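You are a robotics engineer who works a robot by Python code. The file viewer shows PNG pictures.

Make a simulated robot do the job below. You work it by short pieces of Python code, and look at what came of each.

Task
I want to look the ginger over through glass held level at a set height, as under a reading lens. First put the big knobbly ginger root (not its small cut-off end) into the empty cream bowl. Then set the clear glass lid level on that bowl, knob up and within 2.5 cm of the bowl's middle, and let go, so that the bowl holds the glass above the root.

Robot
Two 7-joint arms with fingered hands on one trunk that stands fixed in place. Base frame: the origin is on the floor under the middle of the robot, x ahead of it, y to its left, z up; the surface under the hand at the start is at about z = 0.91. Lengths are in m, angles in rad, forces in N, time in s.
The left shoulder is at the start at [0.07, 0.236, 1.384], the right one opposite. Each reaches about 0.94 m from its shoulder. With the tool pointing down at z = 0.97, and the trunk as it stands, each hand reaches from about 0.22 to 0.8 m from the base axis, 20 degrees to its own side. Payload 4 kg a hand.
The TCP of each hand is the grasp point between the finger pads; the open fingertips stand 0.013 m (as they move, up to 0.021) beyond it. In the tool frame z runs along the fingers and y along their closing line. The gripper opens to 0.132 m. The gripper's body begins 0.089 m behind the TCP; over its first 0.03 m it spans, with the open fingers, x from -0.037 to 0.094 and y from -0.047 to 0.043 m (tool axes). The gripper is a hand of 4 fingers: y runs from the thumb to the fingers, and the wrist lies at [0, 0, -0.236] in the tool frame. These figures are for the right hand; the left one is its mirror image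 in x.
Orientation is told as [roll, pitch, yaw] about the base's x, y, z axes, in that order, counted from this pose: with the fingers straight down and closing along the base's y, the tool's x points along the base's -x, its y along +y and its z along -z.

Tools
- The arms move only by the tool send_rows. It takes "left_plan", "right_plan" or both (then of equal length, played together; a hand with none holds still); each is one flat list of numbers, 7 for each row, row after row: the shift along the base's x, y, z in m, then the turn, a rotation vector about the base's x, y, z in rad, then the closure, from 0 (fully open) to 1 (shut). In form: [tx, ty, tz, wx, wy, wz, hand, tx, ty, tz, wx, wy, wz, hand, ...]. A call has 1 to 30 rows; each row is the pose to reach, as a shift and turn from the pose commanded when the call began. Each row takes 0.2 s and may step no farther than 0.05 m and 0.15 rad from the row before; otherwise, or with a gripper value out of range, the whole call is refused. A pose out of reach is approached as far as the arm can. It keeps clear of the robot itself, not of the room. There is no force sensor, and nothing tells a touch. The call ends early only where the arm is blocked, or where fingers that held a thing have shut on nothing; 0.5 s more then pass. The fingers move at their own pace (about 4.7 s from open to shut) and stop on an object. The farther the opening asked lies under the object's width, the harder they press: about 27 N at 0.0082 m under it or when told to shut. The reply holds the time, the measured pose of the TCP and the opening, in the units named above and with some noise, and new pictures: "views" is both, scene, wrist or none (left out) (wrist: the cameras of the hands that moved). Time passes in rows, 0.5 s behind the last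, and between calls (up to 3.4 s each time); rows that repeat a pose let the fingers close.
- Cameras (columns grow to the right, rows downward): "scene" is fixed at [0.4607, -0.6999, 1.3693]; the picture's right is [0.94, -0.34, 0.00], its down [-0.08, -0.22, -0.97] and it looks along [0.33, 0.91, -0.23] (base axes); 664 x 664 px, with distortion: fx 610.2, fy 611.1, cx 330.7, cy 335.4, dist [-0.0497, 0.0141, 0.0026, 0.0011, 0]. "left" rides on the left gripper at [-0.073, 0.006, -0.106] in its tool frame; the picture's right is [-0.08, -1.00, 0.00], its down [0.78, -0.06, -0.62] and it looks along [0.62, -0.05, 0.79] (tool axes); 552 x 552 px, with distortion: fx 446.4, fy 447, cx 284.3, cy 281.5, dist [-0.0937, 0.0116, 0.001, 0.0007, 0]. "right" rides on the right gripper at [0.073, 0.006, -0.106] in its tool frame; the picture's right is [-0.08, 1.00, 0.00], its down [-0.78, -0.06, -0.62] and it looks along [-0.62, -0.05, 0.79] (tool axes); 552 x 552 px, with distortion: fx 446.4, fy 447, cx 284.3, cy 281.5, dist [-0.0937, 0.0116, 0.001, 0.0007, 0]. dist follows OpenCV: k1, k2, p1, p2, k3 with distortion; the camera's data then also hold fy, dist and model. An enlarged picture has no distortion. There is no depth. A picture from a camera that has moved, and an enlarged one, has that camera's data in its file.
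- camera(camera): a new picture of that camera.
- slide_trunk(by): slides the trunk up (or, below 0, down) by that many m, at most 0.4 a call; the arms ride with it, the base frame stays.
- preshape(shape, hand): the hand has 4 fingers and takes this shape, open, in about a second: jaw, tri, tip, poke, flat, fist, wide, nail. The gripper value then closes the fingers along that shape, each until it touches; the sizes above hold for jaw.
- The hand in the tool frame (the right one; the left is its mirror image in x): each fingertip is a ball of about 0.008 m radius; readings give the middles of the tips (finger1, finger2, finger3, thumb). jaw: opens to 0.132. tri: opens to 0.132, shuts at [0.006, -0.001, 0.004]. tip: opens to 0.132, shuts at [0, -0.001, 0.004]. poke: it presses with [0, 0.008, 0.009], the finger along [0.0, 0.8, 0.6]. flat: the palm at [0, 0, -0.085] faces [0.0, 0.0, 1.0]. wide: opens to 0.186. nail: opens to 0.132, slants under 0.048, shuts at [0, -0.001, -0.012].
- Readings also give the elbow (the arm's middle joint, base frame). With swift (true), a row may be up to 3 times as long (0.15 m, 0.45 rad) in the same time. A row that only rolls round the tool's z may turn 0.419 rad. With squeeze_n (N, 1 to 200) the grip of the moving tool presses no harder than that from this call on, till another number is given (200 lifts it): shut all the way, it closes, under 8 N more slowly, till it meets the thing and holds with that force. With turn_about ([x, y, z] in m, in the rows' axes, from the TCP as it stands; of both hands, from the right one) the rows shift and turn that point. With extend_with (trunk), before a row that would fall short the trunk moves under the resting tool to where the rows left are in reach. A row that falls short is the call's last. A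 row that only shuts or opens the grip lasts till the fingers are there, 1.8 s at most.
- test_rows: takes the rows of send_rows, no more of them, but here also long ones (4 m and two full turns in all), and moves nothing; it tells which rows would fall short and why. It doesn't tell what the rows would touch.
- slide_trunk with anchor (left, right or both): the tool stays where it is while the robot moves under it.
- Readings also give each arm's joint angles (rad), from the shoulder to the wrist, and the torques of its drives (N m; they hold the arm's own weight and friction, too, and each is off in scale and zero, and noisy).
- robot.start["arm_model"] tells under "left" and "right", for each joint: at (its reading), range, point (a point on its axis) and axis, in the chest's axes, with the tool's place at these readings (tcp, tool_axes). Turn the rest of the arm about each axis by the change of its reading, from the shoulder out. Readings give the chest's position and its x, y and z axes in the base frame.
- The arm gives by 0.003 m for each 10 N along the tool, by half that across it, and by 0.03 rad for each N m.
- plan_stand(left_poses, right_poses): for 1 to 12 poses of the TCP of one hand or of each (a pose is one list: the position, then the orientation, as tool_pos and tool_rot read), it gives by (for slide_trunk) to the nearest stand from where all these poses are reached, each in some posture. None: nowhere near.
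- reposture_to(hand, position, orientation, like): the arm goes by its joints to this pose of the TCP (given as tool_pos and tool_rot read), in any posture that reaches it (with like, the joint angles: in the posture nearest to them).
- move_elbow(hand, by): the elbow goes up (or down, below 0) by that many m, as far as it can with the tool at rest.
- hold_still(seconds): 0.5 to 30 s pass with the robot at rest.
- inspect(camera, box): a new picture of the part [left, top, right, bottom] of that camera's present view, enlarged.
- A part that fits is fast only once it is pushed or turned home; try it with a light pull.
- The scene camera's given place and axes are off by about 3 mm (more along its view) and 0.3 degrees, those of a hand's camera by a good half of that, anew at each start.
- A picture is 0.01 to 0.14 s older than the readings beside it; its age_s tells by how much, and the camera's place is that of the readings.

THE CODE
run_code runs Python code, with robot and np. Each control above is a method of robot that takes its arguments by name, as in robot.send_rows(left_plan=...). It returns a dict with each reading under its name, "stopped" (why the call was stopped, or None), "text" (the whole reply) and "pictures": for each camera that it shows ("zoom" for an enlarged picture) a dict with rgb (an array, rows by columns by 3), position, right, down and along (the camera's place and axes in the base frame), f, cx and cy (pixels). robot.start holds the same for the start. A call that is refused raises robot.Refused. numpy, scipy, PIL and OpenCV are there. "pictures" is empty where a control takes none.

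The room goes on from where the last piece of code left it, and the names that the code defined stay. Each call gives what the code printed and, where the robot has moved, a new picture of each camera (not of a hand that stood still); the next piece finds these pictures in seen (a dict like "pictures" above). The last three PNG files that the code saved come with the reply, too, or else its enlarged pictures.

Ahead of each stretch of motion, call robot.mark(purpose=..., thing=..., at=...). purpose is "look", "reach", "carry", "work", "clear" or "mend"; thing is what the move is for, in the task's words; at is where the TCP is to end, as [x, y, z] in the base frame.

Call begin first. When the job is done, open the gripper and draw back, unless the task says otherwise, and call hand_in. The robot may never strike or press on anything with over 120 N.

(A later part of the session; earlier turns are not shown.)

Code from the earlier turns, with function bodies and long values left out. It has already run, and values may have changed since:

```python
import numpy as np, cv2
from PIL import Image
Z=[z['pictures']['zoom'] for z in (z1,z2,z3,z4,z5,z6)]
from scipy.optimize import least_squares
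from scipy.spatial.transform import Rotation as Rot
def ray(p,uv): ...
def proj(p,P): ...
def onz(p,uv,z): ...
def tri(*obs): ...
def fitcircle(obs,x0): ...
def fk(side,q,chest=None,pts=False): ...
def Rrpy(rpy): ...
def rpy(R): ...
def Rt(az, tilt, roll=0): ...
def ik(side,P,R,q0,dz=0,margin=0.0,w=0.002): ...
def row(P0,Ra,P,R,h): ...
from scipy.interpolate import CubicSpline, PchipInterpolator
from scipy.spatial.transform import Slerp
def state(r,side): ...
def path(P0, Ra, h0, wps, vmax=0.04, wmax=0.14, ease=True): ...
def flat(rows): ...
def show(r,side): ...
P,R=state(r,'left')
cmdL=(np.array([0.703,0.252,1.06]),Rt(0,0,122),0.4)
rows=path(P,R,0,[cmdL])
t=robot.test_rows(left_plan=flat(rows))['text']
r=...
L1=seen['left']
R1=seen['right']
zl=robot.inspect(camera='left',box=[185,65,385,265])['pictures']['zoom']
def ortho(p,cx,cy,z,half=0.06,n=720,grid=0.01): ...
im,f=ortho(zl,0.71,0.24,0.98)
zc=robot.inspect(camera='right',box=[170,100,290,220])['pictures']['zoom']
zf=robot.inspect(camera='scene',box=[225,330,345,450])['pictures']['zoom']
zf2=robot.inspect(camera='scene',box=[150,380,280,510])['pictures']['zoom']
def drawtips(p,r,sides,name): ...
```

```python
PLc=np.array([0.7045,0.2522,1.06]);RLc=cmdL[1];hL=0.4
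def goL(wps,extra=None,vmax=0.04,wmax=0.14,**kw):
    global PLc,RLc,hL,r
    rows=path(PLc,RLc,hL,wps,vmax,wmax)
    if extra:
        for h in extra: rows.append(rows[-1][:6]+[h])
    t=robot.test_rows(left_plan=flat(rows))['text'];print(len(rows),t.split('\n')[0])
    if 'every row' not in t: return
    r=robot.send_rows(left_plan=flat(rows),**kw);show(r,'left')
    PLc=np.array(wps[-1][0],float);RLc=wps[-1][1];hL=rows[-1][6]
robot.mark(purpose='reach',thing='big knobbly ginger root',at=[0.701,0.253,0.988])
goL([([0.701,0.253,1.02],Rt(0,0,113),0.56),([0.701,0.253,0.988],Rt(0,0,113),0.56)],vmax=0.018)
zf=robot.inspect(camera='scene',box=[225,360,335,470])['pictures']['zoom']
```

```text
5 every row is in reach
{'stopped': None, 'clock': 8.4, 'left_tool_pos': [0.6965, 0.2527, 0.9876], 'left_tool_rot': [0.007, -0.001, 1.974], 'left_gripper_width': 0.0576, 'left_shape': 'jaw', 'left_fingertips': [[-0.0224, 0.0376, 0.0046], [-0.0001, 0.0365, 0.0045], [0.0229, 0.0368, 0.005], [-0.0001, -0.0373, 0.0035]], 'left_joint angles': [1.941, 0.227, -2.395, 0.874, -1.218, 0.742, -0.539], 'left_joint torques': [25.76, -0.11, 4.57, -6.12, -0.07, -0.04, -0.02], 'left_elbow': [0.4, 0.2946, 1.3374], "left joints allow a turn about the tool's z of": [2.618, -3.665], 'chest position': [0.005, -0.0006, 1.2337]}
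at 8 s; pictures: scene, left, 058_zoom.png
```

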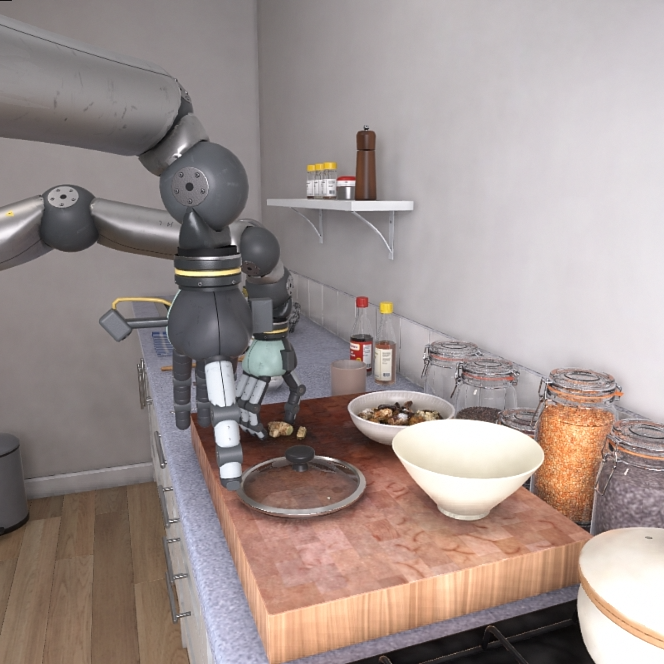

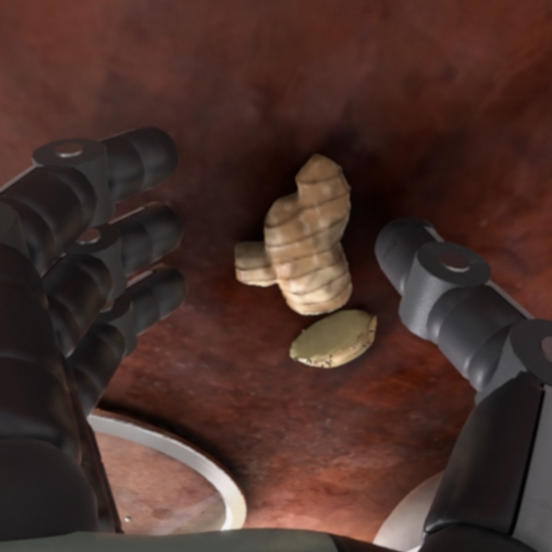

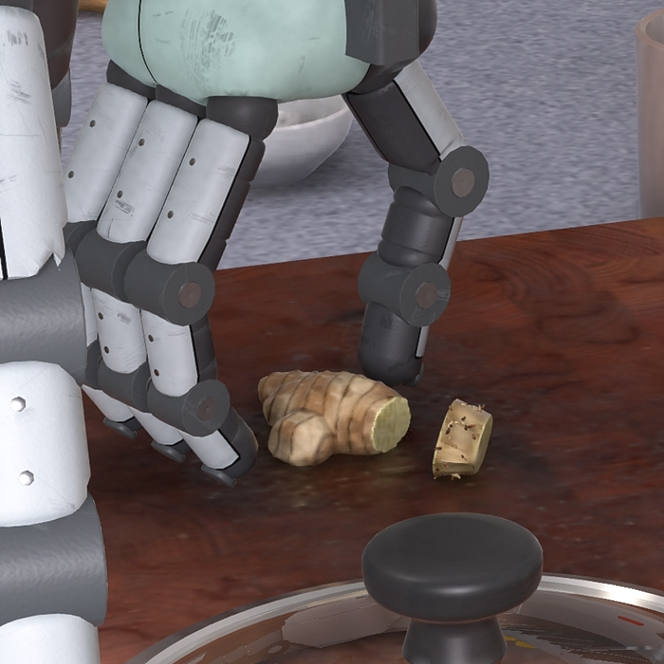

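```python
L2=seen['left']
print(tri((L1,(302,78)),(L2,(316,154))),tri((L1,(233,141)),(L2,(236,243))),tri((L1,(329,211)),(L2,(377,316))))
PLc=np.array([0.698,0.253,0.988])
robot.mark(purpose='reach',thing='big knobbly ginger root',at=[0.702,0.255,0.9865])
rows=[[0.004,0.0018,-0.0015,0,0,0,0.62],[0.004,0.0018,-0.0015,0,0,0,1.0]]
r=robot.send_rows(left_plan=flat(rows),squeeze_n=12);show(r,'left')
PLc=PLc+rows[-1][:3];hL=1.0
zf=robot.inspect(camera='scene',box=[225,360,335,470])['pictures']['zoom']
```

```text
(array([0.6938, 0.2777, 0.9752]), [np.float64(0.0007579828681446891), np.float64(0.0007579828681445174)]) (array([0.6869, 0.2354, 0.9675]), [np.float64(0.0011629937104117877), np.float64(0.0011629937104119083)]) (array([0.7402, 0.2385, 0.9803]), [np.float64(0.0009308229012557703), np.float64(0.0009308229012558093)])
{'stopped': None, 'clock': 11.7, 'left_tool_pos': [0.7015, 0.2535, 0.9874], 'left_tool_rot': [0.007, -0.001, 1.974], 'left_gripper_width': 0.0163, 'left_shape': 'jaw', 'left_fingertips': [[-0.0225, 0.0043, 0.0039], [0.0004, 0.0121, 0.0058], [0.0233, 0.0196, 0.0058], [0.0009, -0.0202, 0.0027]], 'left_joint angles': [1.929, 0.204, -2.421, 0.827, -1.216, 0.773, -0.557], 'left_joint torques': [25.37, -0.55, 4.52, -4.97, 0.23, -0.04, 0.08], 'left_elbow': [0.4014, 0.2875, 1.335], "left joints allow a turn about the tool's z of": [2.443, -3.665], 'chest position': [0.005, -0.0007, 1.2337]}
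at 12 s; pictures: scene, left, 061_zoom.png
```

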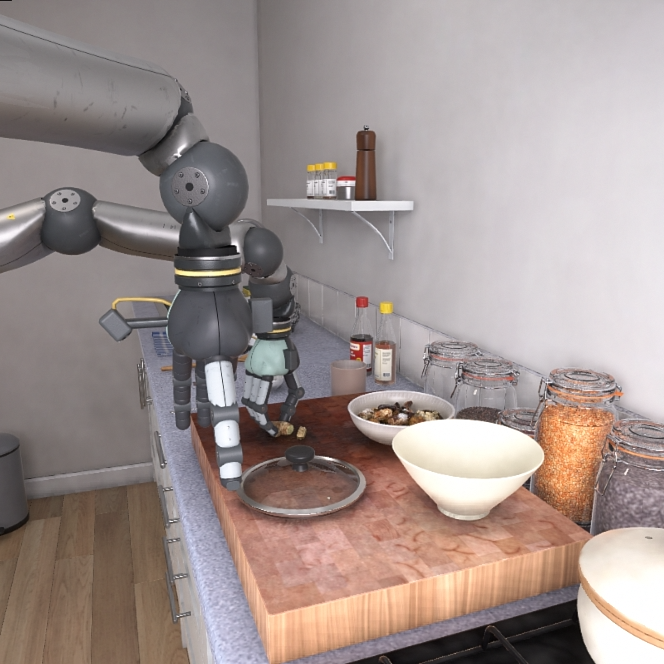

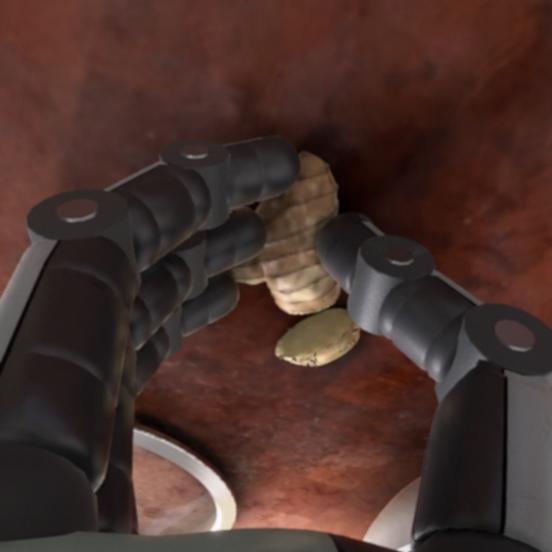

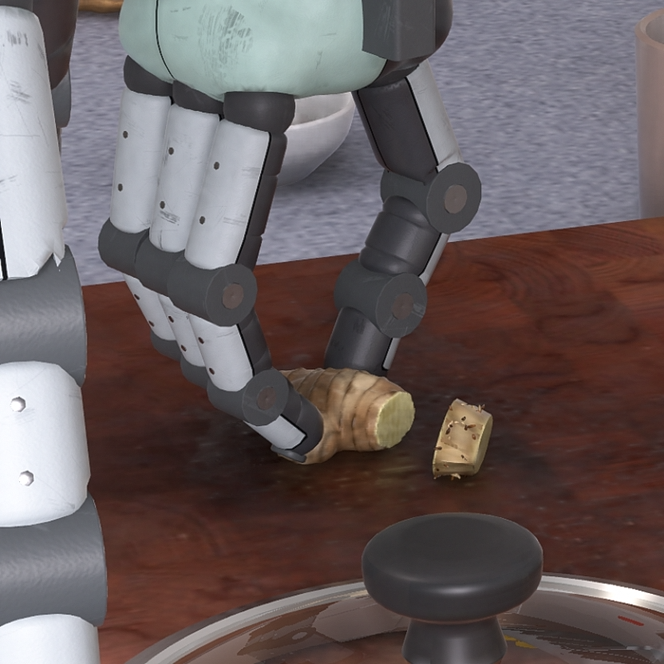

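```python
P,R=state(r,'left')
def toolplane(p,uv,P,R,x,bias=np.array([-0.004,0.0013,0.0015])):
    o,d=ray(p,uv);o=R.T@(o+bias-P);d=R.T@d
    return o+d*(x-o[0])/d[0]
for n,uv,x in [('f base',(262,108),0.026),('f j1',(232,295),0.033),('f j2',(268,398),0.033),('t base',(385,100),0.0),('t j1',(460,200),0.012),('t j2',(402,305),0.011),('cut',(394,420),0.027),('box1',(392,62),0.055),('box2',(447,50),0.055)]:
    print(n,toolplane(zf,uv,P,R,x))
def caps(a,b,rad,n=8): return [(np.array(a)+(np.array(b)-np.array(a))*t,rad) for t in np.linspace(0,1,n)]
sph=[]
for x in (-0.023,0,0.023):
    sph+=caps([x,0.03,-0.088],[x,0.044,-0.042],0.011)+caps([x,0.044,-0.042],[x,0.036,-0.01],0.011)+caps([x,0.036,-0.01],[x,0.025,0.005],0.010)
sph+=caps([0,-0.03,-0.088],[0,-0.053,-0.05],0.013)+caps([0,-0.053,-0.05],[0,-0.037,-0.018],0.013)+caps([0,-0.037,-0.018],[0,-0.027,0.004],0.011)
for a in np.linspace(0,2*np.pi,24): sph.append((np.array([0.016*np.cos(a),0.022*np.sin(a),-0.109]),0.026))
for y in(-0.012,0.012):
    sph+=caps([0.037,y,-0.10],[0.058,y,-0.10],0.002,4)+caps([0.058,y,-0.10],[0.058,y,-0.135],0.002,4)
sph+=caps([-0.04,0.006,-0.117],[-0.082,0.006,-0.117],0.018)
HC=np.array([s[0] for s in sph]);HR=np.array([s[1] for s in sph])
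GC=np.array([[-0.022,-0.006,0.008],[0,-0.003,0.008],[0.022,-0.003,0.008],[0.012,0.012,0.009]]);GR=np.array([0.007,0.011,0.011,0.008])
B=np.array([0.869,-0.079])
def bowl_d(X):
    rr=np.hypot(X[:,0]-B[0],X[:,1]-B[1]);pts=np.stack([rr,X[:,2]],1)
    a=np.array([0.028,0.983]);b=np.array([0.093,1.055]);u=(b-a)/np.linalg.norm(b-a)
    t=np.clip((pts-a)@u,0,np.linalg.norm(b-a));d=np.linalg.norm(pts-a-t[:,None]*u,axis=1)
    inside=((pts-a)@np.array([-u[1],u[0]]))>0
    d=np.where(inside|(rr>0.096),d,-d)
    return np.minimum(d,X[:,2]-0.983)
def clear(P,R): return (bowl_d(P+HC@R.T)-HR).min(),(bowl_d(P+GC@R.T)-GR).min()
sh=np.array([0.0696,0.235,1.234])
ref=np.linalg.norm(np.array([0.865,-0.077,1.03])-0.236*Rt(-21,42)[:,2]-sh);print('ref',ref)
out=[]
for tilt in (38,40,42,44,46,48):
  for roll in (-40,-25,-10,0,15,45,90,135):
    best=None
    Rq=Rt(-21,tilt,roll)
    for dx in np.arange(-0.03,0.021,0.004):
      for dy in np.arange(-0.02,0.021,0.004):
        for z in np.arange(1.0,1.06,0.002):
            Pq=np.array([B[0]+dx,B[1]+dy,z])
            if np.linalg.norm(Pq-0.236*Rq[:,2]-sh)>ref: continue
            c=clear(Pq,Rq)
            if c[0]>0.006 and c[1]>0.002:
                if best is None or z<best[0][2]: best=(Pq,c)
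                break
    print(tilt,roll,best and (best[0],np.round(best[1],4)))
```

```text
f base [ 0.026   0.0311 -0.0922]
f j1 [ 0.033   0.0474 -0.0453]
f j2 [ 0.033   0.0361 -0.0132]
t base [ 0.     -0.0323 -0.0757]
t j1 [ 0.012  -0.0499 -0.0448]
t j2 [ 0.011  -0.0289 -0.0178]
cut [ 0.027  -0.0125  0.0079]
box1 [ 0.055   0.0099 -0.1071]
box2 [ 0.055  -0.0091 -0.1067]
ref 0.6970814054650876
38 -40 (array([ 0.855, -0.067,  1.054]), array([0.0073, 0.0211]))
38 -25 (array([ 0.855, -0.067,  1.042]), array([0.0066, 0.0127]))
38 -10 (array([ 0.851, -0.079,  1.036]), array([0.0065, 0.0097]))
38 0 (array([ 0.847, -0.087,  1.036]), array([0.0064, 0.0058]))
38 15 (array([ 0.843, -0.095,  1.046]), array([0.0069, 0.0064]))
38 45 None
38 90 None
38 135 None
40 -40 (array([ 0.863, -0.063,  1.048]), array([0.0067, 0.0173]))
40 -25 (array([ 0.859, -0.067,  1.04 ]), array([0.0065, 0.0136]))
40 -10 (array([ 0.855, -0.079,  1.034]), array([0.0061, 0.0115]))
40 0 (array([ 0.851, -0.087,  1.034]), array([0.0066, 0.0076]))
40 15 (array([ 0.851, -0.095,  1.04 ]), array([0.0064, 0.0076]))
40 45 (array([ 0.851, -0.095,  1.06 ]), array([0.0071, 0.0201]))
40 90 (array([ 0.859, -0.075,  1.058]), array([0.0069, 0.0395]))
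40 135 (array([ 0.859, -0.075,  1.06 ]), array([0.0065, 0.0382]))
42 -40 (array([ 0.871, -0.059,  1.042]), array([0.0068, 0.0115]))
42 -25 (array([ 0.867, -0.071,  1.036]), array([0.0072, 0.0168]))
42 -10 (array([ 0.863, -0.079,  1.032]), array([0.0071, 0.0162]))
42 0 (array([ 0.859, -0.091,  1.03 ]), array([0.0063, 0.0097]))
42 15 (array([ 0.855, -0.099,  1.036]), array([0.0063, 0.0055]))
42 45 (array([ 0.859, -0.091,  1.054]), array([0.0063, 0.0222]))
42 90 (array([ 0.863, -0.083,  1.056]), array([0.0071, 0.0352]))
42 135 (array([ 0.867, -0.071,  1.054]), array([0.0062, 0.0318]))
44 -40 (array([ 0.875, -0.067,  1.04 ]), array([0.0067, 0.016 ]))
44 -25 (array([ 0.871, -0.075,  1.034]), array([0.0062, 0.0195]))
44 -10 (array([ 0.867, -0.083,  1.03 ]), array([0.0068, 0.0148]))
44 0 (array([ 0.867, -0.087,  1.028]), array([0.0069, 0.013 ]))
44 15 (array([ 0.859, -0.099,  1.034]), array([0.006 , 0.0062]))
44 45 (array([ 0.867, -0.087,  1.05 ]), array([0.0064, 0.0252]))
44 90 (array([ 0.871, -0.079,  1.05 ]), array([0.0073, 0.0349]))
44 135 (array([ 0.871, -0.079,  1.05 ]), array([0.0061, 0.0343]))
46 -40 (array([ 0.879, -0.071,  1.038]), array([0.0063, 0.0169]))
46 -25 (array([ 0.875, -0.075,  1.032]), array([0.006 , 0.0172]))
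46 -10 (array([ 0.871, -0.083,  1.028]), array([0.0066, 0.0125]))
46 0 (array([ 0.871, -0.091,  1.026]), array([0.007 , 0.0106]))
46 15 (array([ 0.867, -0.099,  1.03 ]), array([0.0066, 0.0068]))
46 45 (array([ 0.871, -0.091,  1.046]), array([0.0063, 0.0208]))
46 90 (array([ 0.875, -0.083,  1.046]), array([0.0065, 0.029 ]))
46 135 (array([ 0.879, -0.071,  1.046]), array([0.0066, 0.0237]))
48 -40 (array([ 0.883, -0.071,  1.036]), array([0.0063, 0.0141]))
48 -25 (array([ 0.879, -0.079,  1.032]), array([0.0061, 0.0169]))
48 -10 (array([ 0.871, -0.083,  1.03 ]), array([0.0065, 0.0142]))
48 0 (array([ 0.871, -0.091,  1.028]), array([0.0066, 0.0123]))
48 15 (array([ 0.871, -0.099,  1.03 ]), array([0.0072, 0.0078]))
48 45 (array([ 0.875, -0.095,  1.042]), array([0.0062, 0.0156]))
48 90 (array([ 0.879, -0.087,  1.044]), array([0.0065, 0.0242]))
48 135 (array([ 0.883, -0.075,  1.042]), array([0.0062, 0.0216]))
at 12 s; pictures: none, as the robot has not moved
```

```python
robot.mark(purpose='carry',thing='big knobbly ginger root',at=[0.861,-0.090,1.029])
Rp=Rt(-21,43,3)
goL([(PLc+[0,0,0.035],RLc,1.0),([0.712,0.22,1.075],Rt(-3,6,98),1.0),([0.775,0.07,1.11],Rt(-12,25,52),1.0),([0.848,-0.085,1.095],Rp,1.0)],vmax=0.028)
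```

```text
19 every row is in reach
{'stopped': 'stopped in row 4 (left hand): the held thing left the tool; the commanded pose is now the measured one', 'clock': 13.0, 'left_tool_pos': [0.712, 0.224, 1.0728], 'left_tool_rot': [-0.091, 0.012, 1.688], 'left_gripper_width': 0.0, 'left_shape': 'jaw', 'left_fingertips': [[-0.0235, 0.004, 0.0048], [-0.0004, 0.0056, 0.0047], [0.0232, 0.0085, 0.004], [0.0005, -0.0106, 0.0042]], 'left_joint angles': [2.098, 0.187, -2.417, 0.932, -1.197, 0.785, -0.745], 'left_joint torques': [25.95, 0.25, 4.99, -5.83, 0.15, -0.27, -0.02], 'left_elbow': [0.3816, 0.2794, 1.3877], "left joints allow a turn about the tool's z of": [2.269, -3.84], 'chest position': [0.0053, -0.0007, 1.2337]}
at 13 s; pictures: scene, left
```

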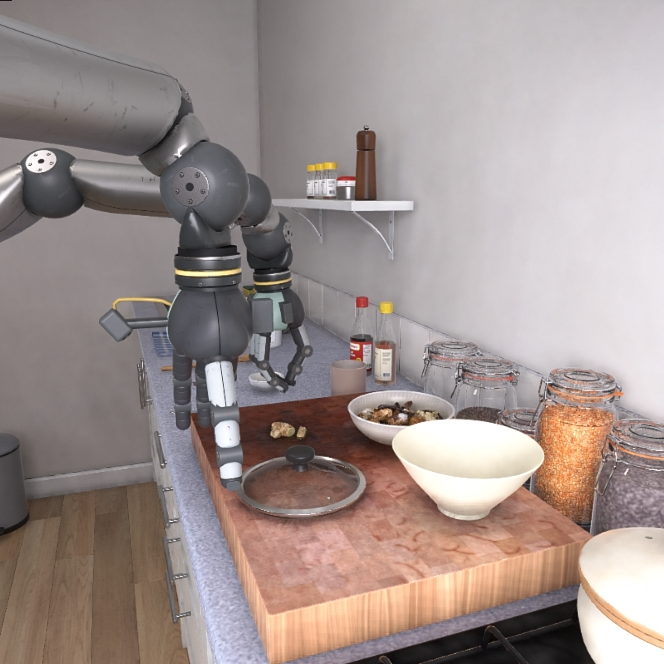

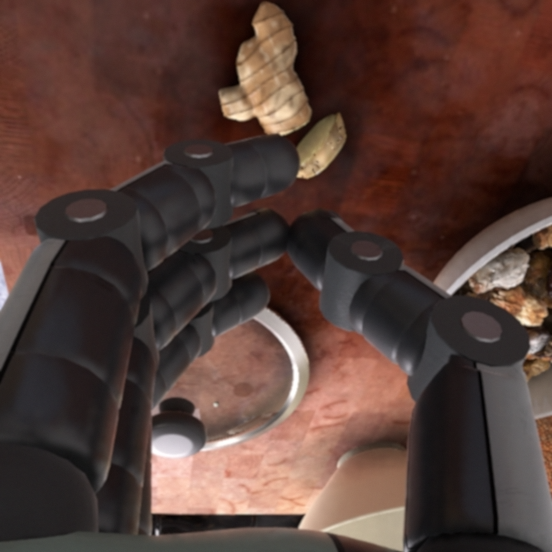

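```python
L3=seen['left']
zl3=robot.inspect(camera='left',box=[180,0,380,200])['pictures']['zoom']
zg2=robot.inspect(camera='scene',box=[258,400,318,460])['pictures']['zoom']
im,f=ortho(zl3,0.71,0.24,0.978)
Image.fromarray(im).save('o1.png');Image.fromarray(zg2['rgb']).save('o2.png')
# average readings
rs=[robot.camera(camera='left') for i in range(8)]
print(rs[0].keys())
print(np.array([x['pictures']['left']['position'] for x in rs]))
# board height by photo-consistency between left pictures
def patch(p,cx,cy,z,half=0.03,n=150):
    xs=cx+np.linspace(-half,half,n);ys=cy+np.linspace(half,-half,n)
    X,Y=np.meshgrid(xs,ys);uv=proj(p,np.stack([X.ravel(),Y.ravel(),np.full(n*n,z)],1)).astype(np.float32)
    return cv2.remap(np.ascontiguousarray(p['rgb']),uv[:,0].reshape(n,n),uv[:,1].reshape(n,n),cv2.INTER_LINEAR)
Image.fromarray(np.hstack([ortho(p,0.72,0.25,0.97,half=0.07,n=500)[0] for p in (L1,L2,L3)])).save('o3.png')
```

```text
dict_keys(['stopped', 'text', 'taken', 'pictures'])
[[0.6883 0.2932 1.1764]
 [0.6883 0.2932 1.1764]
 [0.6883 0.2932 1.1764]
 [0.6883 0.2932 1.1764]
 [0.6883 0.2932 1.1764]
 [0.6883 0.2932 1.1764]
 [0.6883 0.2932 1.1764]
 [0.6883 0.2932 1.1764]]
at 13 s; pictures: o1.png, o2.png, o3.png
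```

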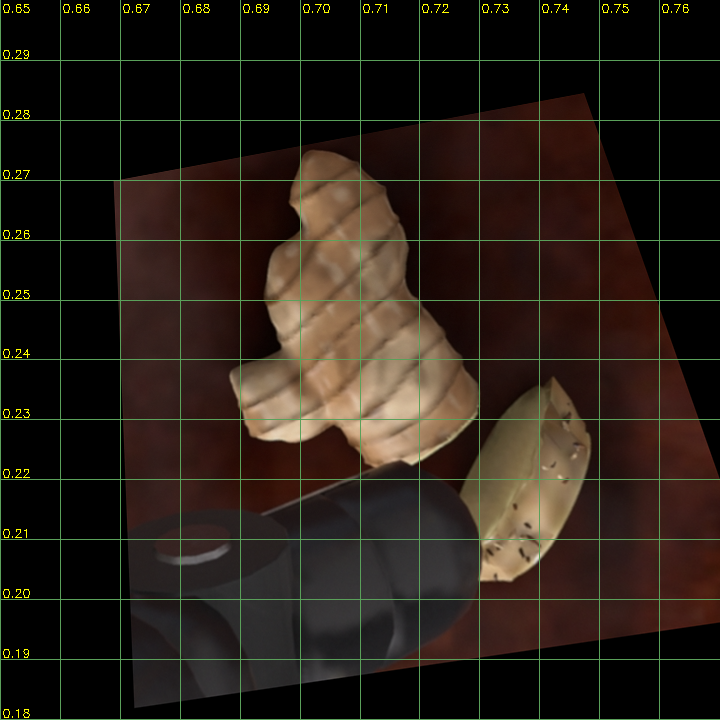

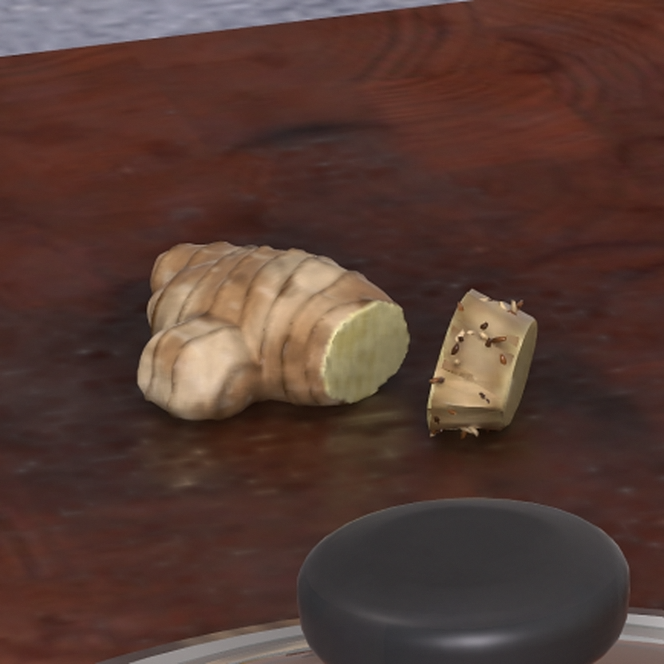

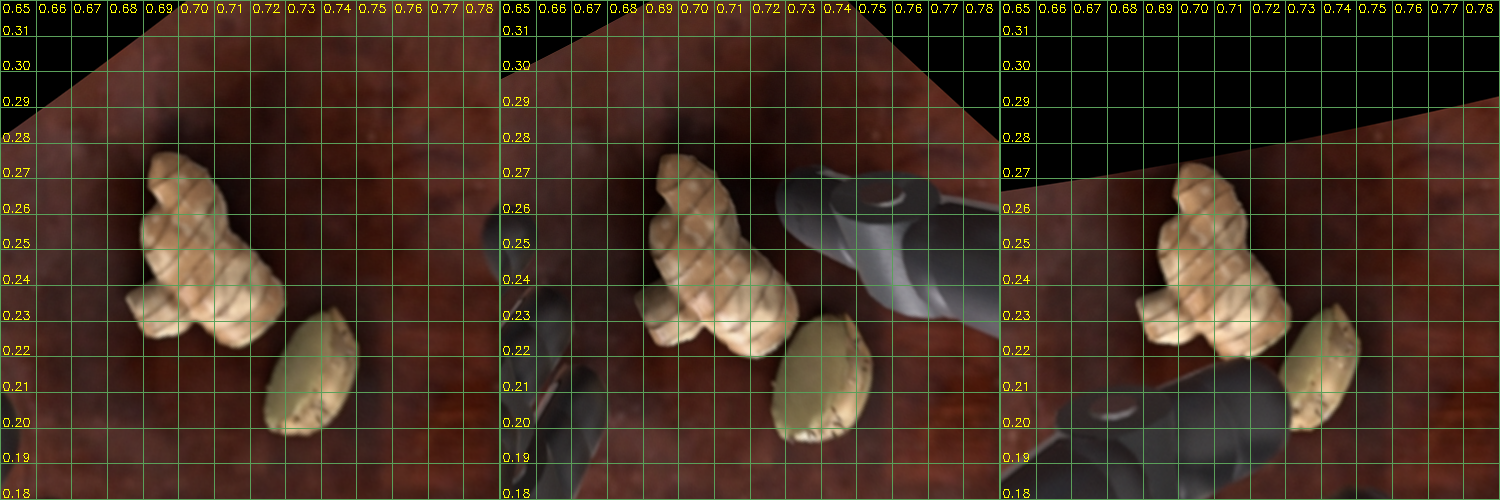

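```python
PLc,RLc=state(r,'left');hL=0.6
robot.mark(purpose='mend',thing='big knobbly ginger root',at=[0.707,0.2495,0.984])
goL([([0.707,0.2495,1.025],Rt(0,0,105),0.6),([0.707,0.2495,0.984],Rt(0,0,105),0.6)],vmax=0.009)
zf=robot.inspect(camera='scene',box=[235,380,315,460])['pictures']['zoom']
```

```text
12 every row is in reach
{'stopped': None, 'clock': 15.7, 'left_tool_pos': [0.706, 0.2482, 0.9832], 'left_tool_rot': [0.002, 0.001, 1.831], 'left_gripper_width': 0.0521, 'left_shape': 'jaw', 'left_fingertips': [[-0.0231, 0.0343, 0.0046], [0.0001, 0.0344, 0.0053], [0.0235, 0.0332, 0.0047], [0.0007, -0.0354, 0.0038]], 'left_joint angles': [1.925, 0.19, -2.44, 0.829, -1.18, 0.782, -0.667], 'left_joint torques': [24.21, 0.23, 4.96, -4.6, 0.17, -0.1, 0.16], 'left_elbow': [0.403, 0.2814, 1.3312], "left joints allow a turn about the tool's z of": [2.443, -3.84], 'chest position': [0.005, -0.0007, 1.2338]}
at 16 s; pictures: scene, left, 078_zoom.png
```

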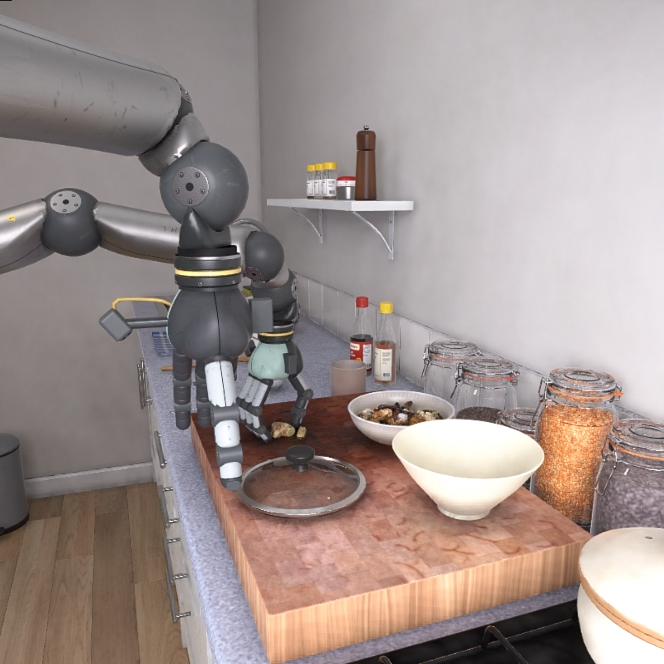

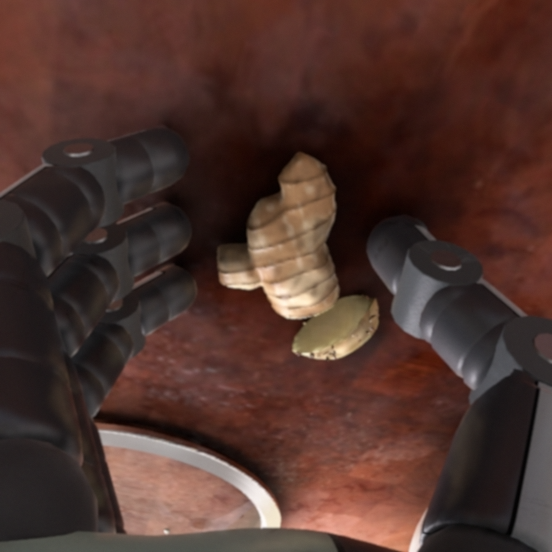

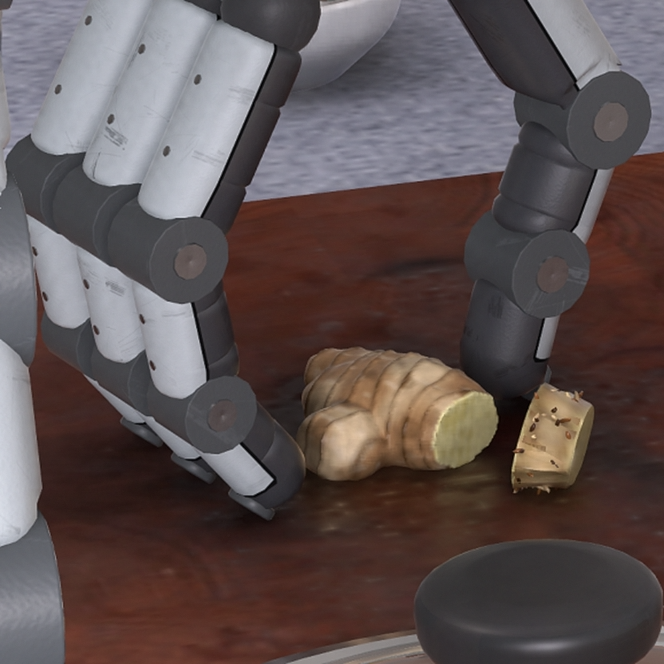

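```python
L4=seen['left']
robot.mark(purpose='mend',thing='big knobbly ginger root',at=[0.707,0.2495,0.984])
r=robot.send_rows(left_plan=[0,0,0,0,0,0,1.0],squeeze_n=10);show(r,'left');hL=1.0
zf=robot.inspect(camera='scene',box=[235,380,315,460])['pictures']['zoom']
zl=robot.inspect(camera='left',box=[170,120,420,370])['pictures']['zoom']
```

```text
{'stopped': None, 'clock': 18.6, 'left_tool_pos': [0.7057, 0.2469, 0.9821], 'left_tool_rot': [0.002, 0.001, 1.831], 'left_gripper_width': 0.0184, 'left_shape': 'jaw', 'left_fingertips': [[-0.0227, 0.0047, 0.0035], [0.0001, 0.0138, 0.0053], [0.0224, 0.0203, 0.0055], [0.0, -0.0237, 0.0028]], 'left_joint angles': [1.925, 0.19, -2.438, 0.829, -1.18, 0.782, -0.667], 'left_joint torques': [23.2, -1.08, 3.54, -4.47, -0.08, -0.05, -0.14], 'left_elbow': [0.4, 0.2799, 1.3309], "left joints allow a turn about the tool's z of": [2.443, -3.84], 'chest position': [0.0047, -0.0009, 1.2338]}
at 19 s; pictures: scene, left, 081_zoom.png, 082_zoom.png
```

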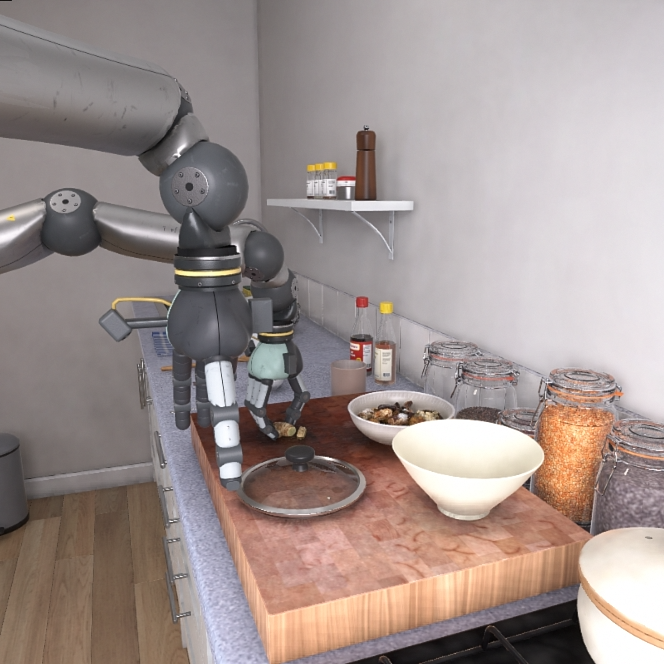

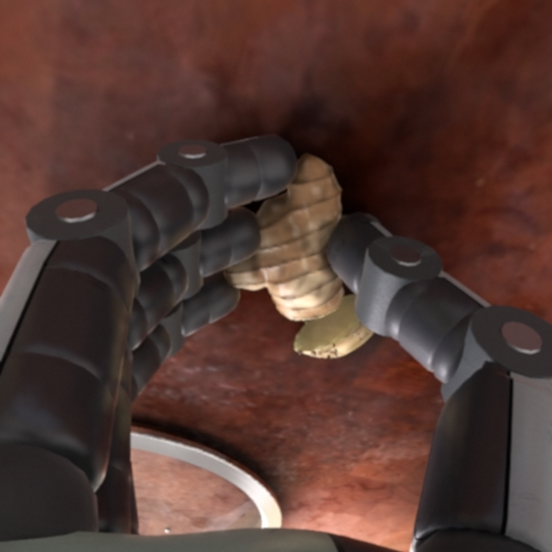

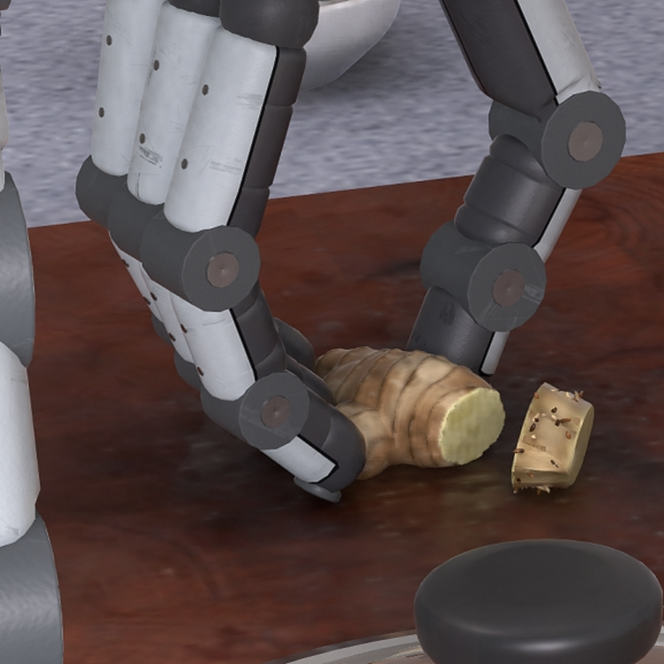

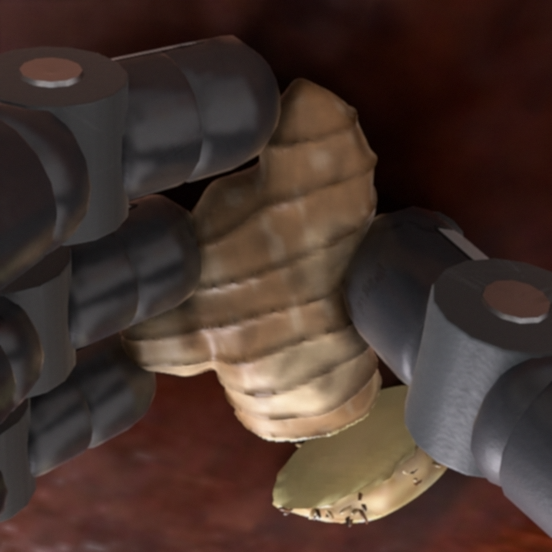

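```python
PLc=np.array([0.7062,0.2482,0.983])
robot.mark(purpose='carry',thing='big knobbly ginger root',at=[0.861,-0.090,1.029])
goL([(PLc+[-0.001,0.002,0.035],RLc,1.0)],vmax=0.009)
zf=robot.inspect(camera='scene',box=[235,370,315,450])['pictures']['zoom']
```

```text
5 every row is in reach
{'stopped': None, 'clock': 20.0, 'left_tool_pos': [0.7047, 0.2505, 1.018], 'left_tool_rot': [0.002, 0.001, 1.831], 'left_gripper_width': 0.0191, 'left_shape': 'jaw', 'left_fingertips': [[-0.0236, 0.0067, 0.0043], [0.0004, 0.0126, 0.0062], [0.0224, 0.0203, 0.0055], [0.0, -0.0237, 0.0028]], 'left_joint angles': [1.981, 0.175, -2.473, 0.815, -1.223, 0.845, -0.703], 'left_joint torques': [25.97, -0.64, 3.53, -6.46, 0.13, 0.02, -0.18], 'left_elbow': [0.396, 0.2785, 1.3505], "left joints allow a turn about the tool's z of": [2.269, -3.84], 'chest position': [0.005, -0.0009, 1.2337]}
at 20 s; pictures: scene, left, 086_zoom.png
```

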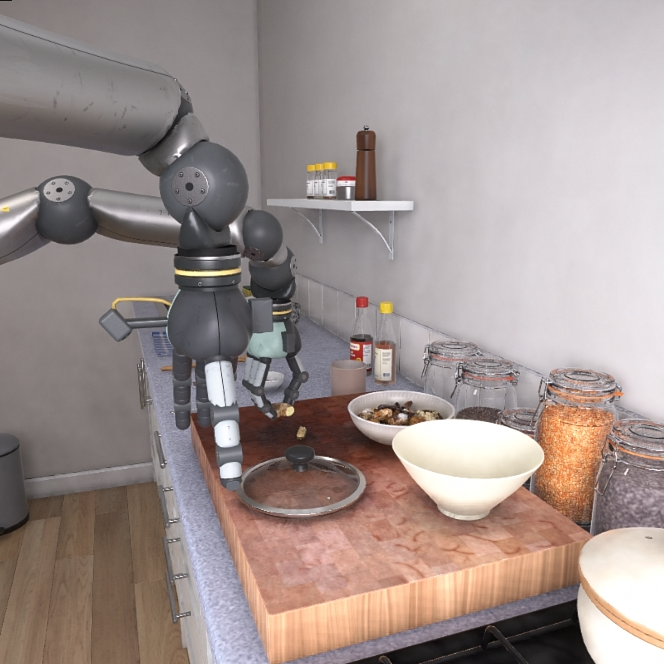

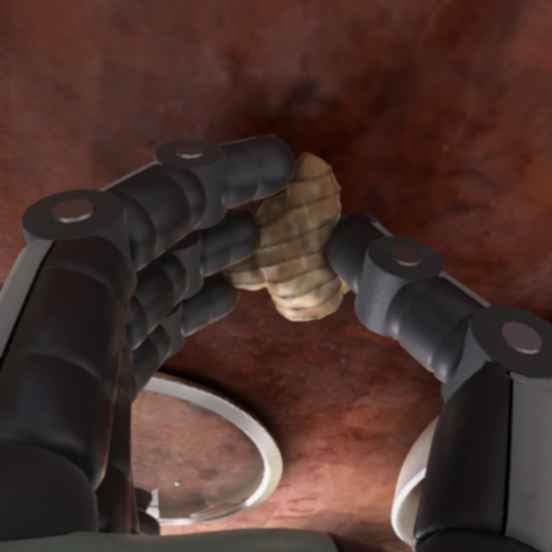

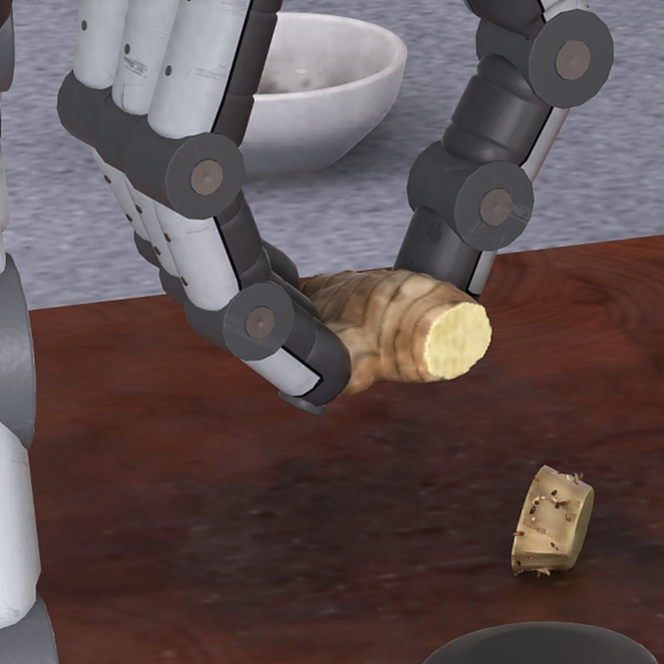

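```python
L5=seen['left']
robot.mark(purpose='carry',thing='big knobbly ginger root',at=[0.861,-0.090,1.029])
goL([([0.718,0.205,1.07],Rt(-3,7,90),1.0),([0.778,0.065,1.105],Rt(-12,25,48),1.0),([0.848,-0.085,1.09],Rp,1.0)],vmax=0.026,wmax=0.12)
zf=robot.inspect(camera='scene',box=[340,300,570,530])['pictures']['zoom']
```

```text
20 every row is in reach
{'stopped': None, 'clock': 25.0, 'left_tool_pos': [0.85, -0.083, 1.0892], 'left_tool_rot': [-0.05, -0.751, -0.292], 'left_gripper_width': 0.0191, 'left_shape': 'jaw', 'left_fingertips': [[-0.0236, 0.0067, 0.0043], [0.0004, 0.0126, 0.0062], [0.0224, 0.0203, 0.0055], [0.0, -0.0237, 0.0028]], 'left_joint angles': [1.874, -0.206, -2.185, 0.606, -0.719, 0.281, -2.323], 'left_joint torques': [26.14, 2.67, 4.18, -5.67, 1.24, -0.53, -0.11], 'left_elbow': [0.3955, 0.1422, 1.3144], "left joints allow a turn about the tool's z of": [1.047, -6.283], 'chest position': [0.0054, -0.0021, 1.2335]}
at 25 s; pictures: scene, left, 090_zoom.png
```

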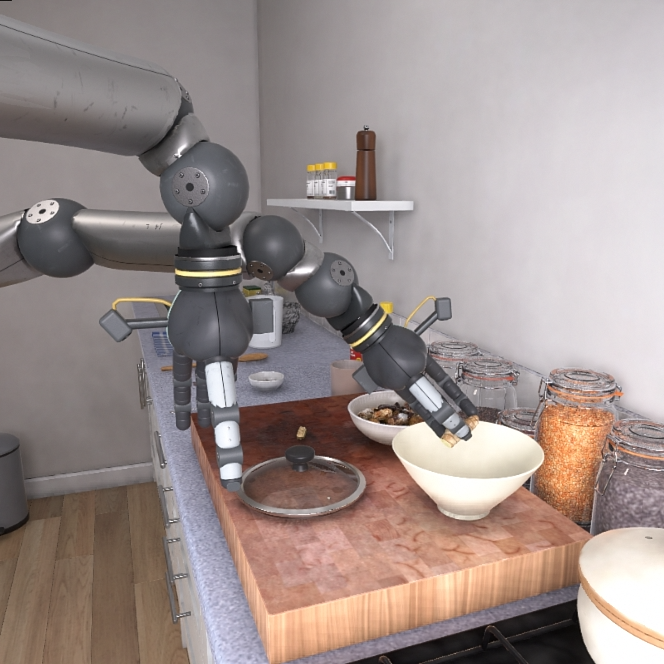

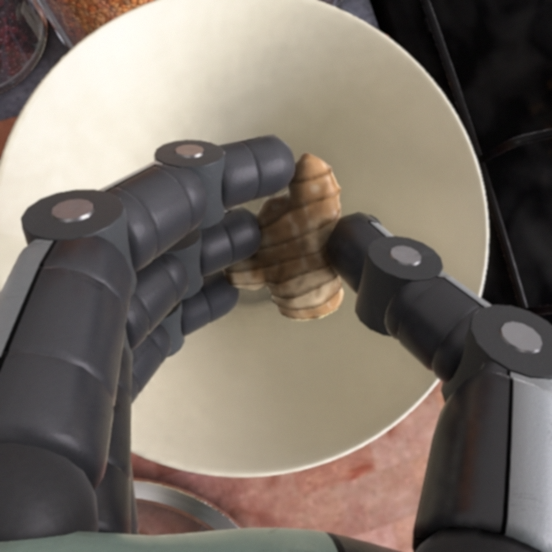

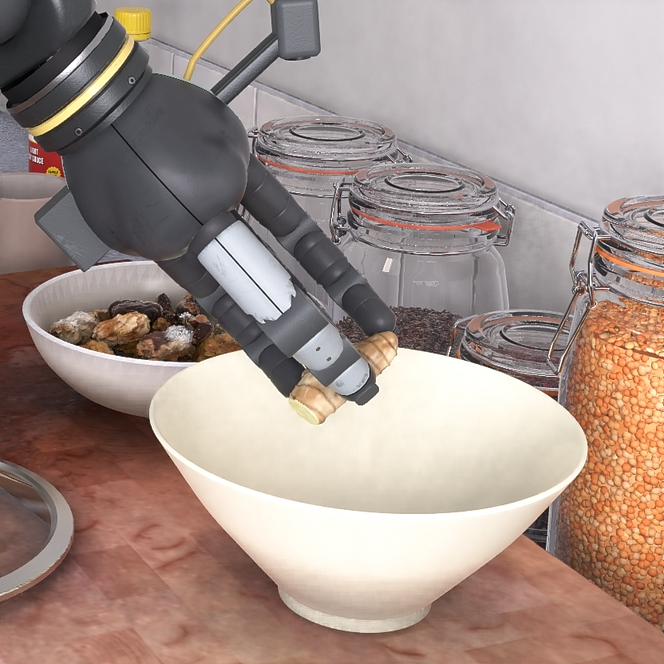

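```python
L6=seen['left']
rimL=[(0,183),(25,110),(75,45),(150,3),(325,1),(385,35),(440,90),(478,160),(491,235),(485,290),(438,384),(400,422),(340,458),(260,477),(190,473),(135,456)]
for z in (1.05,1.054,1.058):
    Pp=np.array([onz(L6,uv,z) for uv in rimL])
    s=least_squares(lambda x:np.hypot(Pp[:,0]-x[0],Pp[:,1]-x[1])-x[2],[0.87,-0.08,0.09]);print(z,s.x,np.round(s.fun*1000,1))
```

```text
1.05 [ 0.8728 -0.0808  0.0972] [-1.5 -0.3  1.2  0.4  0.7 -0.6 -1.  -0.2  0.4  0.6 -0.  -0.1 -0.1 -0.1
  0.1  0.6]
1.054 [ 0.8719 -0.0805  0.0949] [-1.4 -0.3  1.2  0.4  0.7 -0.5 -1.  -0.2  0.3  0.5 -0.  -0.1 -0.1 -0.1
  0.1  0.5]
1.058 [ 0.871  -0.0803  0.0925] [-1.4 -0.3  1.2  0.4  0.7 -0.5 -1.  -0.2  0.3  0.5 -0.  -0.1 -0.1 -0.1
  0.1  0.5]
at 25 s; pictures: none, as the robot has not moved
```

```python
B=np.array([0.872,-0.0805])
sph=[]
for x in (-0.023,0,0.023):
    sph+=caps([x,0.031,-0.09],[x,0.053,-0.046],0.0095)+caps([x,0.053,-0.046],[x,0.045,-0.013],0.0105)+caps([x,0.045,-0.013],[x,0.031,0.005],0.009)
sph+=caps([0,-0.03,-0.08],[0,-0.055,-0.047],0.012)+caps([0,-0.055,-0.047],[0,-0.04,-0.018],0.012)+caps([0,-0.04,-0.018],[0,-0.032,0.004],0.010)
for a in np.linspace(0,2*np.pi,24): sph.append((np.array([0.013*np.cos(a),0.02*np.sin(a),-0.109]),0.026))
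for y in(-0.012,0.012):
    sph+=caps([0.037,y,-0.105],[0.056,y,-0.105],0.002,4)+caps([0.056,y,-0.105],[0.056,y,-0.137],0.002,4)
HC=np.array([s[0] for s in sph]);HR=np.array([s[1] for s in sph])
GC=np.array([[-0.02,-0.008,0.005],[0,-0.005,0.005],[0.019,-0.011,0.005],[0.012,0.008,0.006]]);GR=np.array([0.007,0.010,0.011,0.008])
for Pq in ([0.864,-0.0915,1.029],[0.865,-0.092,1.027],[0.866,-0.093,1.026],[0.866,-0.092,1.024]): print(Pq,clear(np.array(Pq),Rp))
PLc=np.array([0.850,-0.083,1.0892])
Pq=np.array([0.865,-0.092,1.028])
robot.mark(purpose='carry',thing='big knobbly ginger root',at=list(map(float,Pq)))
if clear(Pq,Rp)[0]>0.003:
    goL([(Pq,Rp,1.0)],vmax=0.012)
zf=robot.inspect(camera='scene',box=[340,330,560,550])['pictures']['zoom']
zr=robot.inspect(camera='right',box=[280,345,485,550])['pictures']['zoom']
```

```text
[0.864, -0.0915, 1.029] (np.float64(0.0027890189557315172), np.float64(0.00855922569735576))
[0.865, -0.092, 1.027] (np.float64(0.0021648319178171373), np.float64(0.0075268817585568935))
[0.866, -0.093, 1.026] (np.float64(0.0025203051137642866), np.float64(0.006872293124756318))
[0.866, -0.092, 1.024] (np.float64(0.000552773909757269), np.float64(0.006055731637492148))
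at 25 s; pictures: 092_zoom.png, 093_zoom.png
```

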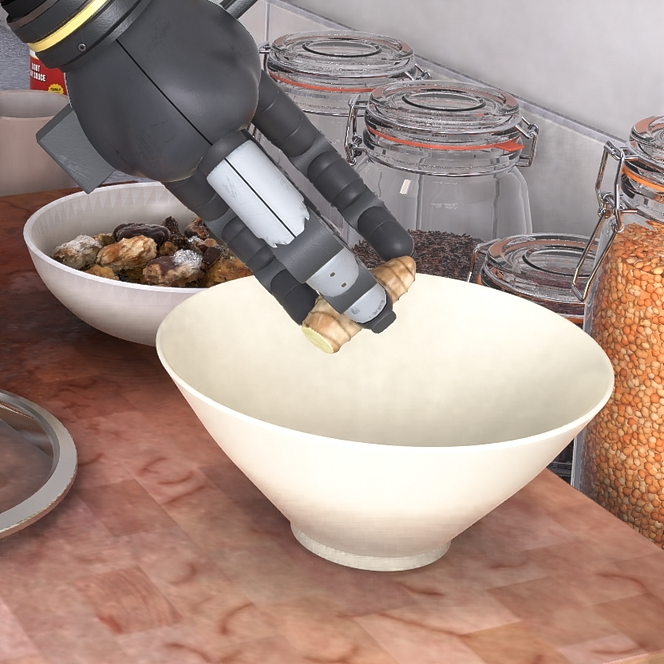

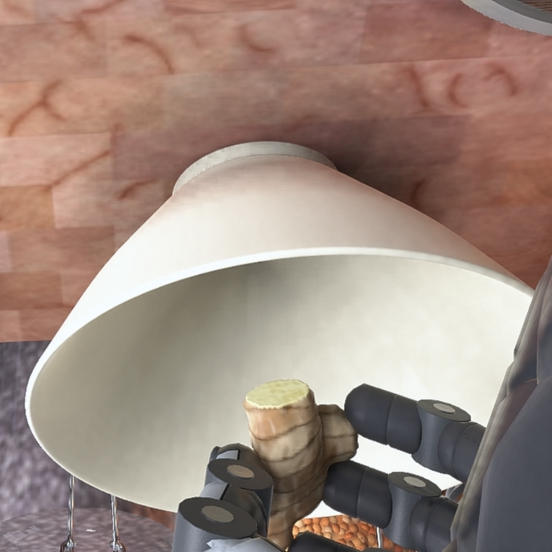

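```python
best=[]
for tilt in (43,45):
  for roll in (-6,-3,0,3):
    Rq=Rt(-21,tilt,roll)
    for dx in np.arange(-0.016,0.008,0.002):
      for dy in np.arange(-0.02,0.002,0.002):
        for z in np.arange(1.02,1.045,0.001):
            Pq=np.array([B[0]+dx,B[1]+dy,z])
            if np.linalg.norm(Pq-0.236*Rq[:,2]-sh)>ref+0.002: continue
            c=clear(Pq,Rq)
            if c[0]>0.005 and c[1]>0.002:
                best.append((round(z,3),-c[0],tilt,roll,Pq,c));break
best.sort(key=lambda b:b[:2])
for b in best[:5]:print(b)
_,_,tilt,roll,Pq,c=best[0];Rp=Rt(-21,tilt,roll)
robot.mark(purpose='carry',thing='big knobbly ginger root',at=list(map(float,Pq)))
goL([(Pq+[-0.003,0.001,0.025],Rp,1.0),(Pq,Rp,1.0)],vmax=0.012)
zf=robot.inspect(camera='scene',box=[340,330,560,550])['pictures']['zoom']
zr=robot.inspect(camera='right',box=[280,345,485,550])['pictures']['zoom']
```

```text
(np.float64(1.028), np.float64(-0.005437635018101553), 45, -3, array([ 0.87  , -0.0905,  1.028 ]), (np.float64(0.005437635018101553), np.float64(0.01212494012467778)))
(np.float64(1.028), np.float64(-0.005360198133117963), 45, 0, array([ 0.87  , -0.0925,  1.028 ]), (np.float64(0.005360198133117963), np.float64(0.010673647837840135)))
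(np.float64(1.029), np.float64(-0.005327293052236512), 45, 0, array([ 0.868 , -0.0925,  1.029 ]), (np.float64(0.005327293052236512), np.float64(0.010373358006472298)))
(np.float64(1.029), np.float64(-0.005259069954150101), 45, -6, array([ 0.87  , -0.0885,  1.029 ]), (np.float64(0.005259069954150101), np.float64(0.014144977761387432)))
(np.float64(1.029), np.float64(-0.005234872957902637), 45, -3, array([ 0.87  , -0.0925,  1.029 ]), (np.float64(0.005234872957902637), np.float64(0.01169896505107362)))
7 every row is in reach
{'stopped': None, 'clock': 27.5, 'left_tool_pos': [0.8677, -0.0913, 1.0295], 'left_tool_rot': [0.059, -0.785, -0.446], 'left_gripper_width': 0.0188, 'left_shape': 'jaw', 'left_fingertips': [[-0.0236, 0.0067, 0.0043], [0.0004, 0.0126, 0.0062], [0.0224, 0.0203, 0.0055], [0.0, -0.0237, 0.0028]], 'left_joint angles': [1.733, -0.272, -2.299, 0.461, -0.586, 0.283, -2.402], 'left_joint torques': [26.0, 1.55, 3.66, -7.07, 1.21, -0.54, 0.06], 'left_elbow': [0.4001, 0.1174, 1.2671], "left joints allow a turn about the tool's z of": [0.873, -5.585], 'chest position': [0.0054, -0.0022, 1.2335]}
at 28 s; pictures: scene, left, 096_zoom.png, 097_zoom.png
```

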